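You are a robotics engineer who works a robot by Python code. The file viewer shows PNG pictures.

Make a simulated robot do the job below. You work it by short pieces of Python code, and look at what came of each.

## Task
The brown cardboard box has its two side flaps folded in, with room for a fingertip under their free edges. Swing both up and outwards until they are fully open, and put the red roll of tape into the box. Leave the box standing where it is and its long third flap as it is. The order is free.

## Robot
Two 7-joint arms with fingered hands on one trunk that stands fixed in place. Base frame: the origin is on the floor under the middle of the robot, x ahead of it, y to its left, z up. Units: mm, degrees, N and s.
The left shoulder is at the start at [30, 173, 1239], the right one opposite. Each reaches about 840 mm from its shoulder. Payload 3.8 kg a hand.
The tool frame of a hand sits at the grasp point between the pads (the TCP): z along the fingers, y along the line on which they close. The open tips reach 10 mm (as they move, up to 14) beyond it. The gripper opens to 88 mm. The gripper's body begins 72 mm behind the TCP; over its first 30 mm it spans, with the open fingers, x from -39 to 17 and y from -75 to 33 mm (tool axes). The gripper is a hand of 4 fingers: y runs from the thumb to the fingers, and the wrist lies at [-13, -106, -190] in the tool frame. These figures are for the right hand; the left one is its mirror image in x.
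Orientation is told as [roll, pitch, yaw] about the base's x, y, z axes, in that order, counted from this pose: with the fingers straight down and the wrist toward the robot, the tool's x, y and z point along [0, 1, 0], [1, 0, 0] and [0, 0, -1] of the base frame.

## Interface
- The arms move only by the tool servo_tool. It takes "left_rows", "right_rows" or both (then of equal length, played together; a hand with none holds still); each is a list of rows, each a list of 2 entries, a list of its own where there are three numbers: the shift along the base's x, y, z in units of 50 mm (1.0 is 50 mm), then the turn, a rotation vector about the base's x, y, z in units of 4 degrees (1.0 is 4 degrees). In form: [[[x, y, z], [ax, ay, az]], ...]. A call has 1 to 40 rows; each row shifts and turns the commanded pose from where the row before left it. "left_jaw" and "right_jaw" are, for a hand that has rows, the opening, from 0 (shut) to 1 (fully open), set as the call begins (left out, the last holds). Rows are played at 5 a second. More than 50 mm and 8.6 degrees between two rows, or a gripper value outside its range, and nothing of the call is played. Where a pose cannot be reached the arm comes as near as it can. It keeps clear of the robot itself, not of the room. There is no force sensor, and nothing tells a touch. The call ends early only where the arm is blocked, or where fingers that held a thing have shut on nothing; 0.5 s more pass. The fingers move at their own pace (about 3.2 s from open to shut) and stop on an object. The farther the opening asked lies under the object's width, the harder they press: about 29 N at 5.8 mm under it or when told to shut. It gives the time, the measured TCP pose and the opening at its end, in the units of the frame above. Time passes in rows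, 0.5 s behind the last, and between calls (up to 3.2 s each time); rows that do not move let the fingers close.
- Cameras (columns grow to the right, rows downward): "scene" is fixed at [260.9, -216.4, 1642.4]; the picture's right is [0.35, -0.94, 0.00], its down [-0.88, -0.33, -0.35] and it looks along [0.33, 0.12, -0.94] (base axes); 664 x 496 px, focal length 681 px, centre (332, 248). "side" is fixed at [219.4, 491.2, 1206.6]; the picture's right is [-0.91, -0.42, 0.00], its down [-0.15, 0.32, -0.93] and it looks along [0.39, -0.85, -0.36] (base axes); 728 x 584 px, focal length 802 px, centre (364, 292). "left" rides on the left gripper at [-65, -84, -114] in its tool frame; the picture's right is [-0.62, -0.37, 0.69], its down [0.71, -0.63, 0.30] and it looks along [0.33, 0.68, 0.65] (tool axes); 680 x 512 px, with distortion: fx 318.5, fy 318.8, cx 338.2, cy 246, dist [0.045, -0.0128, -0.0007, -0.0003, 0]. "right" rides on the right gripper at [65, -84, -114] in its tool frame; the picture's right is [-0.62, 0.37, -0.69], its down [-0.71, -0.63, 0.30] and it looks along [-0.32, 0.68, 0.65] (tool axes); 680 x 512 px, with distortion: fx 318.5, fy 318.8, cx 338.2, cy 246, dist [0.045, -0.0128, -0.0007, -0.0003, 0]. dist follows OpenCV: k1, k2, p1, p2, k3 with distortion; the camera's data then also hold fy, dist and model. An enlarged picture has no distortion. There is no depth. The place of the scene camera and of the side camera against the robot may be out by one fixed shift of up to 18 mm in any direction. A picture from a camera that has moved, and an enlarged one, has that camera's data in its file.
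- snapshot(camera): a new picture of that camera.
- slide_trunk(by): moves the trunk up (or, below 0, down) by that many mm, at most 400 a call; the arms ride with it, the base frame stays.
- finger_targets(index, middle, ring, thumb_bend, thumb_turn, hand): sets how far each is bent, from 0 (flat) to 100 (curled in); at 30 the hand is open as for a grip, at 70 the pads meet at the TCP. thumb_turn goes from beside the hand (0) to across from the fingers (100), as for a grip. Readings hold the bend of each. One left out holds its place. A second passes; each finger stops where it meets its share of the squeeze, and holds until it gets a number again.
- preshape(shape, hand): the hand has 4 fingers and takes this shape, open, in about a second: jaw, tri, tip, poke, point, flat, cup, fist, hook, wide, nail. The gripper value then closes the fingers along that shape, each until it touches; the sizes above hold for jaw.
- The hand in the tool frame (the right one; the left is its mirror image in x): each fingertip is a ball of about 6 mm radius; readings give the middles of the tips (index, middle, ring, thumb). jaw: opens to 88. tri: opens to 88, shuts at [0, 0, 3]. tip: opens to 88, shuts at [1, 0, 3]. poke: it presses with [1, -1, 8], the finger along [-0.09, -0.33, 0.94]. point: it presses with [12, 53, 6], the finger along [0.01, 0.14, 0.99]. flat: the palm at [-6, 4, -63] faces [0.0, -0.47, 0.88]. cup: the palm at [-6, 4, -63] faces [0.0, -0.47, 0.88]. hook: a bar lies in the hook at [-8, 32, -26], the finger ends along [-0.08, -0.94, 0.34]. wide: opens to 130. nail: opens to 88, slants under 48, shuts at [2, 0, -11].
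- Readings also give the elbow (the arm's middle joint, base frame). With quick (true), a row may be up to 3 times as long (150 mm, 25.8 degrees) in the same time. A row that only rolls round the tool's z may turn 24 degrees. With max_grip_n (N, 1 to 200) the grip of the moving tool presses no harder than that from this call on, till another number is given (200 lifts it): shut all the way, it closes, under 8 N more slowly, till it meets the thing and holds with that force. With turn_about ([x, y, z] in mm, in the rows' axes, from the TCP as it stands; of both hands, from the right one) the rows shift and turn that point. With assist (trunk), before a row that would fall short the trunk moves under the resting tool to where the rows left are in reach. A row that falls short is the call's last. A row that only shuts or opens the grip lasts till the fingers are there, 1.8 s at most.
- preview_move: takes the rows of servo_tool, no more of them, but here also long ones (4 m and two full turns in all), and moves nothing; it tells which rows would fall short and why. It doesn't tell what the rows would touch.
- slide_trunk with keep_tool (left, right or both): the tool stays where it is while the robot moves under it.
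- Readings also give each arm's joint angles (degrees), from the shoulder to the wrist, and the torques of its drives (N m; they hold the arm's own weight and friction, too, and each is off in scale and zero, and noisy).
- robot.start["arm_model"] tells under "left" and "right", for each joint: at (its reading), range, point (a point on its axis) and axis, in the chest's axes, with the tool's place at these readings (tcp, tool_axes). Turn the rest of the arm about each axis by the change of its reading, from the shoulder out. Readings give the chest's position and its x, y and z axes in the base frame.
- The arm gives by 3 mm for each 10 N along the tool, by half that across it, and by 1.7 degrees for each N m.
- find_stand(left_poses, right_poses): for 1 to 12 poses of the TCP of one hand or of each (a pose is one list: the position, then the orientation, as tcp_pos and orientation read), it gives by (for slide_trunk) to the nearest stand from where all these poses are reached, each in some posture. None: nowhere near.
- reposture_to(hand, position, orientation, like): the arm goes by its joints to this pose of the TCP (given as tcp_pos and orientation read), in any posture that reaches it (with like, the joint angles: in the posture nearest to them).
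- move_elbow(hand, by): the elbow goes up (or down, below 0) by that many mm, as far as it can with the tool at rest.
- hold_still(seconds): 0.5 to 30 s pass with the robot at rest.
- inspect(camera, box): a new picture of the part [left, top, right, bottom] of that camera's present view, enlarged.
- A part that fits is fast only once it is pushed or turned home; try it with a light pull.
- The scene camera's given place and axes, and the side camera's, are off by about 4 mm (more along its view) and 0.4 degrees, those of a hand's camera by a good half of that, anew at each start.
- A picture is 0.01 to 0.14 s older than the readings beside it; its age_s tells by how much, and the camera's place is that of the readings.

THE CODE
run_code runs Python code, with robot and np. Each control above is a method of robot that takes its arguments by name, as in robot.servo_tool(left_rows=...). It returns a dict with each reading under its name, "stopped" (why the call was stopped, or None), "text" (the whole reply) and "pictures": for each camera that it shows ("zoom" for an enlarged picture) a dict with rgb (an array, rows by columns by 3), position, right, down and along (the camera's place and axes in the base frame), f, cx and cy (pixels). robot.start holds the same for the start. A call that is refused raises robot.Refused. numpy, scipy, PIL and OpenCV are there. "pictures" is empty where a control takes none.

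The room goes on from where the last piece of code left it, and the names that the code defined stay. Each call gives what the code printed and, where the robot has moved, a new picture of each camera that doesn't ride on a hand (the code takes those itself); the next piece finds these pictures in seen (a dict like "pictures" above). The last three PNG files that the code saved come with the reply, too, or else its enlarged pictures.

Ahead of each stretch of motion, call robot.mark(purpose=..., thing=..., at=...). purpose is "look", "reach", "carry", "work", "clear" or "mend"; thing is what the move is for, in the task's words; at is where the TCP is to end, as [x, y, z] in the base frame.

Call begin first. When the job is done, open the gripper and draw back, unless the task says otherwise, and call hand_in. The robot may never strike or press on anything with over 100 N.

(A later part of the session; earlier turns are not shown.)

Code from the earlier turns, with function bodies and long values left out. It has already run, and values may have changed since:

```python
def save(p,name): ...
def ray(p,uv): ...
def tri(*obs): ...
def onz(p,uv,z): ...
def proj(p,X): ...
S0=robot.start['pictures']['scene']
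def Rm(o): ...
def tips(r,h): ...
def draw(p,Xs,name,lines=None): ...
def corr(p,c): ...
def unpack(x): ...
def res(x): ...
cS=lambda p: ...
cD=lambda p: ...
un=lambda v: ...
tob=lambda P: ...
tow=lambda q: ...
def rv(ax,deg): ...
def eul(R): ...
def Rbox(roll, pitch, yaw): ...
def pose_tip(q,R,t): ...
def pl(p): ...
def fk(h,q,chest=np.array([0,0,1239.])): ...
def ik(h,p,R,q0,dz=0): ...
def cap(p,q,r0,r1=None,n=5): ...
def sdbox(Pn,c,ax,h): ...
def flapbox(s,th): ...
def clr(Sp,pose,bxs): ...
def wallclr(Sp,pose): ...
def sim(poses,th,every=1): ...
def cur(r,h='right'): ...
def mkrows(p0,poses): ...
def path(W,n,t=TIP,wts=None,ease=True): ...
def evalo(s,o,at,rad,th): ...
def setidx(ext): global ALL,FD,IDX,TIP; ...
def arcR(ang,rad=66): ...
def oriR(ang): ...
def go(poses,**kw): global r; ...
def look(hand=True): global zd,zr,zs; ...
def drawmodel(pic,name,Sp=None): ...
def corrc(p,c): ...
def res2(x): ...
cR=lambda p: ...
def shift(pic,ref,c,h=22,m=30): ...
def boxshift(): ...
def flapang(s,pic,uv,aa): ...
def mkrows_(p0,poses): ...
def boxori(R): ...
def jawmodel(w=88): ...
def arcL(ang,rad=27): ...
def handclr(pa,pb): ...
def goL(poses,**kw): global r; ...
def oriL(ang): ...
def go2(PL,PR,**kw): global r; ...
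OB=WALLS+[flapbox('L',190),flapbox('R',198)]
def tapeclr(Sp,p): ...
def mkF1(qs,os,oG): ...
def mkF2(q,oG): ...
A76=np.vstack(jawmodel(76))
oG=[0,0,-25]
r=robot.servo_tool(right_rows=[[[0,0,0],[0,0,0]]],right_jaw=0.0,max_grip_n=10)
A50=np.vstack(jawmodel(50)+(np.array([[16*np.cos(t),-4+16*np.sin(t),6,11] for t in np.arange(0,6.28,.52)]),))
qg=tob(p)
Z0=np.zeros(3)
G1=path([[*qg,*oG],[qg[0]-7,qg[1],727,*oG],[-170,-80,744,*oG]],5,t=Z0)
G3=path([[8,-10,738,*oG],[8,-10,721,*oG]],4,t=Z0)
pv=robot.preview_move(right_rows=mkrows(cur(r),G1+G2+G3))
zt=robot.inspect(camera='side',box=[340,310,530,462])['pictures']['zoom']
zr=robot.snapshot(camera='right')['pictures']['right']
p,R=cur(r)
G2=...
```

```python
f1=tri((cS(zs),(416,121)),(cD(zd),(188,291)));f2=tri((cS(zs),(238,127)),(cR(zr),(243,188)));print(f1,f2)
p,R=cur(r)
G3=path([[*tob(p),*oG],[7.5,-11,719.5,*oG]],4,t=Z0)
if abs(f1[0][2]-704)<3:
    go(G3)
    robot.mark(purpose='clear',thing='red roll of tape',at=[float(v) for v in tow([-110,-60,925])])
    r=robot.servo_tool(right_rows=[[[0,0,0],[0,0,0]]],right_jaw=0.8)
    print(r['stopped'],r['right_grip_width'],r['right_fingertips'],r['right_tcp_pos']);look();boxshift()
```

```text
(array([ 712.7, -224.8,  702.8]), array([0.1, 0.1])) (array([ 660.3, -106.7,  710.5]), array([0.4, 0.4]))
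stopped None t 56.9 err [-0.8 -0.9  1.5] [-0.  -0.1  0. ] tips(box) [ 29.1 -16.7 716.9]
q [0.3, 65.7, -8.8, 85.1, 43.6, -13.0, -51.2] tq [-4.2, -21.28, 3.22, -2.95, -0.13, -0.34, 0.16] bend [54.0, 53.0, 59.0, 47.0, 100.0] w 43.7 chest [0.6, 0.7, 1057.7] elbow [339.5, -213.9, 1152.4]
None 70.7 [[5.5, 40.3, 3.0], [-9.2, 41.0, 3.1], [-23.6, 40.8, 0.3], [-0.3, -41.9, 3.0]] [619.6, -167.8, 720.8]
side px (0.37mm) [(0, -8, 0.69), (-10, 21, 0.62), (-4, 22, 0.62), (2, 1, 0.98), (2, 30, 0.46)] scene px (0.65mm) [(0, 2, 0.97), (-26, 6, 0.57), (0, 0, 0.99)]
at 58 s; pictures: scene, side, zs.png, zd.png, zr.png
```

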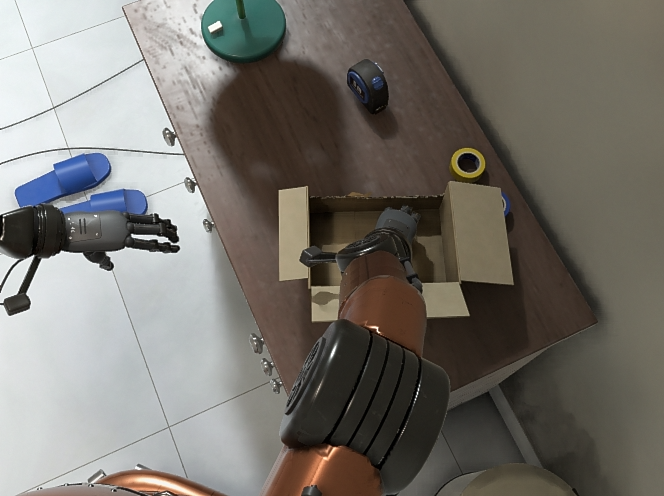

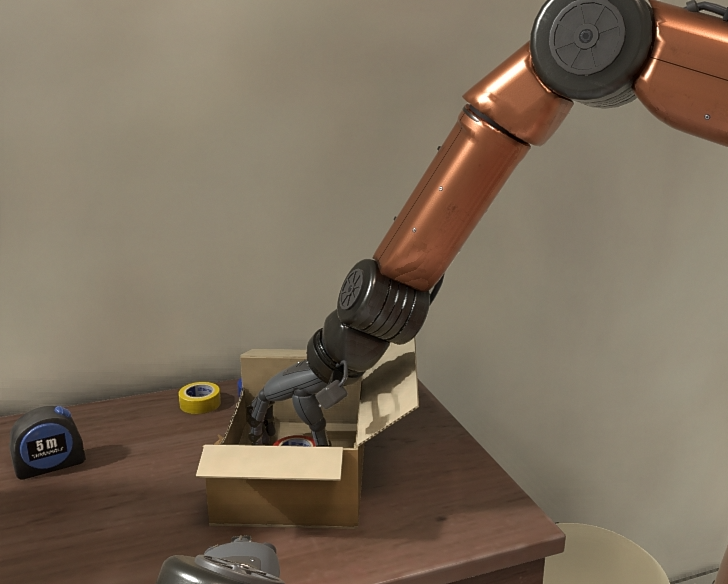

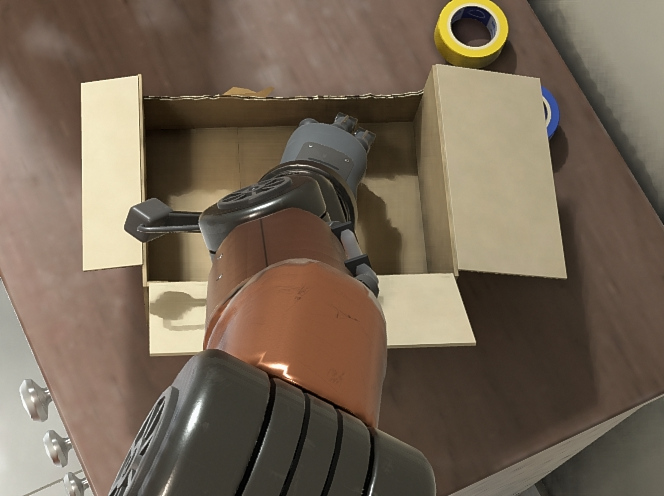

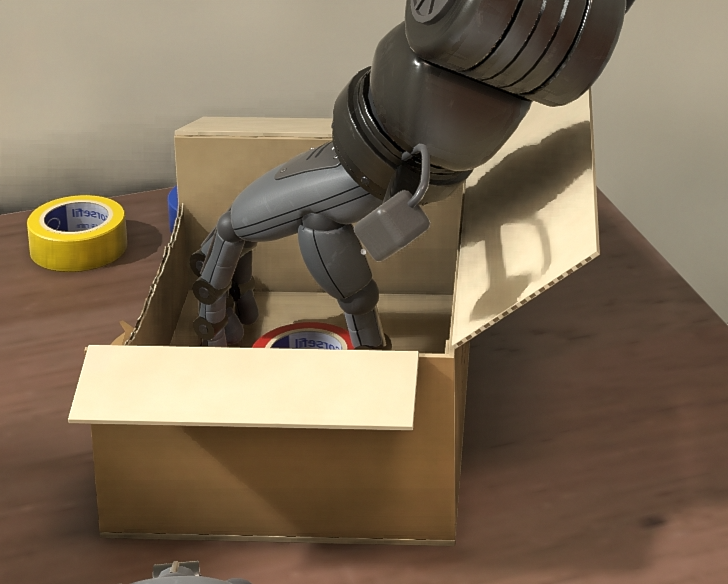

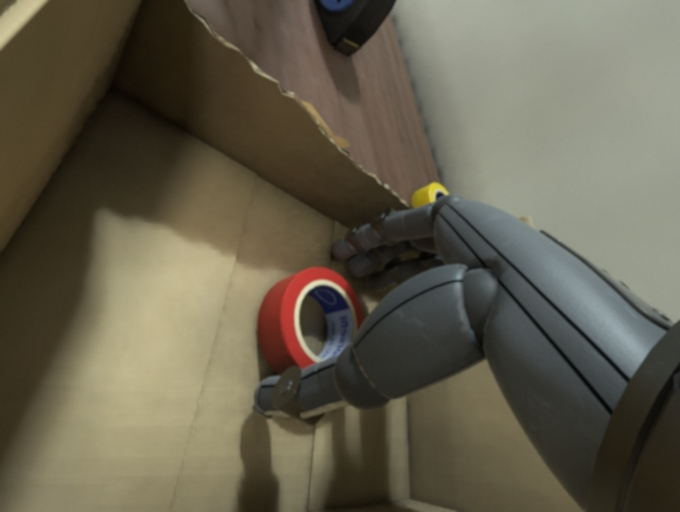

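```python
p,R=cur(r);A88=np.vstack(jawmodel(88))
H1=path([[*tob(p),*oG],[1,-11,750,*oG],[-8,-14,820,*oG],[-60,-42,890,*oG],[-170,-100,925,*oG]],15,t=Z0,wts=[1.4,1,1,1])
cl=[round(clr(A88,q_,OB+[flapbox('G',0)])) for q_ in H1];print(cl)
pv=robot.preview_move(right_rows=mkrows(cur(r),H1));print(pv['text'])
if min(cl)>=5 and 'every row is in reach' in pv['text']:
    robot.mark(purpose='clear',thing='red roll of tape',at=[float(v) for v in H1[-1][0]])
    go(H1,right_jaw=1.0);look(False);boxshift()
    Sn=robot.snapshot(camera='scene')['pictures']['scene']
    print('others',[shift(Sn,S0,c,h=14,m=12) for c in((368,86),(468,160),(243,40))])
```

```text
[9, 11, 13, 16, 15, 31, 44, 50, 52, 61, 74, 85, 83, 82, 82]
every row is in reach
right fingertips at the last pose, as now bent (base frame): [[532.0, -313.0, 920.0], [531.0, -327.0, 921.0], [530.0, -341.0, 924.0], [449.0, -314.0, 921.0]]
stopped None t 61.5 err [ 0.6 -1.3 -1.6] [-0.1  0.  -0.5] tips(box) [-124.7 -117.1  920. ]
q [-0.2, 20.8, -22.8, 116.2, 41.0, 3.0, -62.0] tq [-3.29, -12.95, 2.58, -3.56, -0.08, -0.25, 0.11] bend [31.0, 30.0, 30.0, 30.0, 97.0] w 86.7 chest [0.5, 0.7, 1057.7] elbow [174.1, -287.6, 1325.5]
side px (0.37mm) [(0, -8, 0.7), (-10, 21, 0.62), (-6, 30, 0.61), (2, 1, 0.98), (0, 0, 0.99)] scene px (0.65mm) [(0, 2, 0.97), (-26, 6, 0.57), (0, 0, 0.99)]
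others [(0, 0, 1.0), (0, 0, 1.0), (0, 0, 1.0)]
at 62 s; pictures: scene, side, zs.png, zd.png
```

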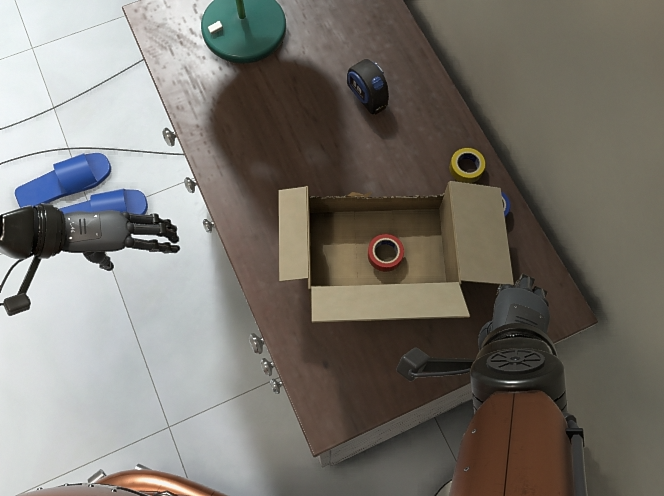

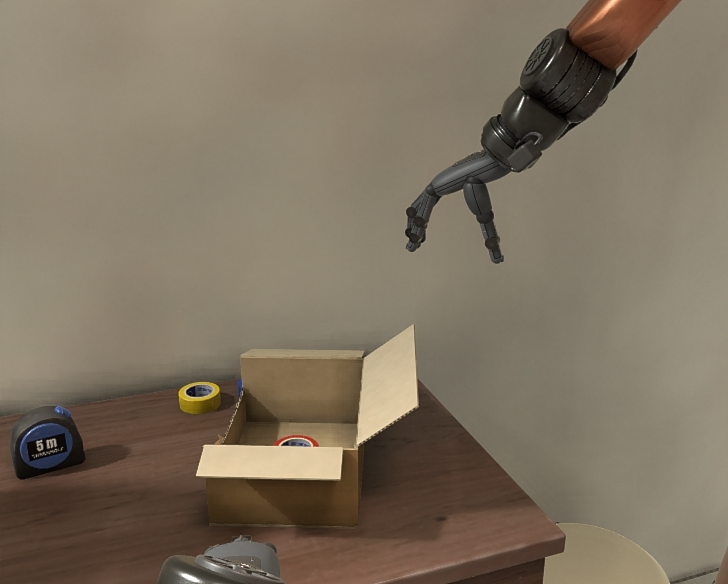

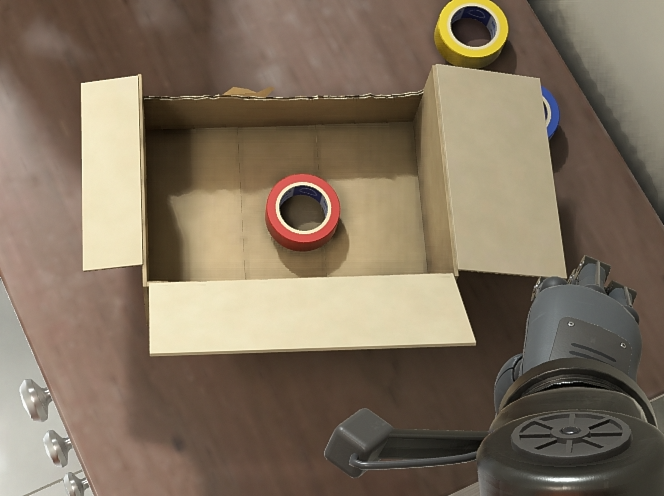

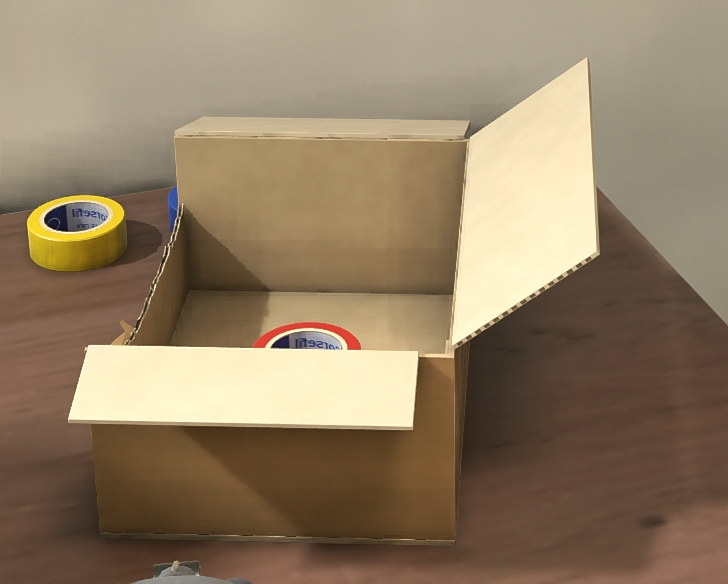

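Request:
hand_in()

```text
Handed in.
```

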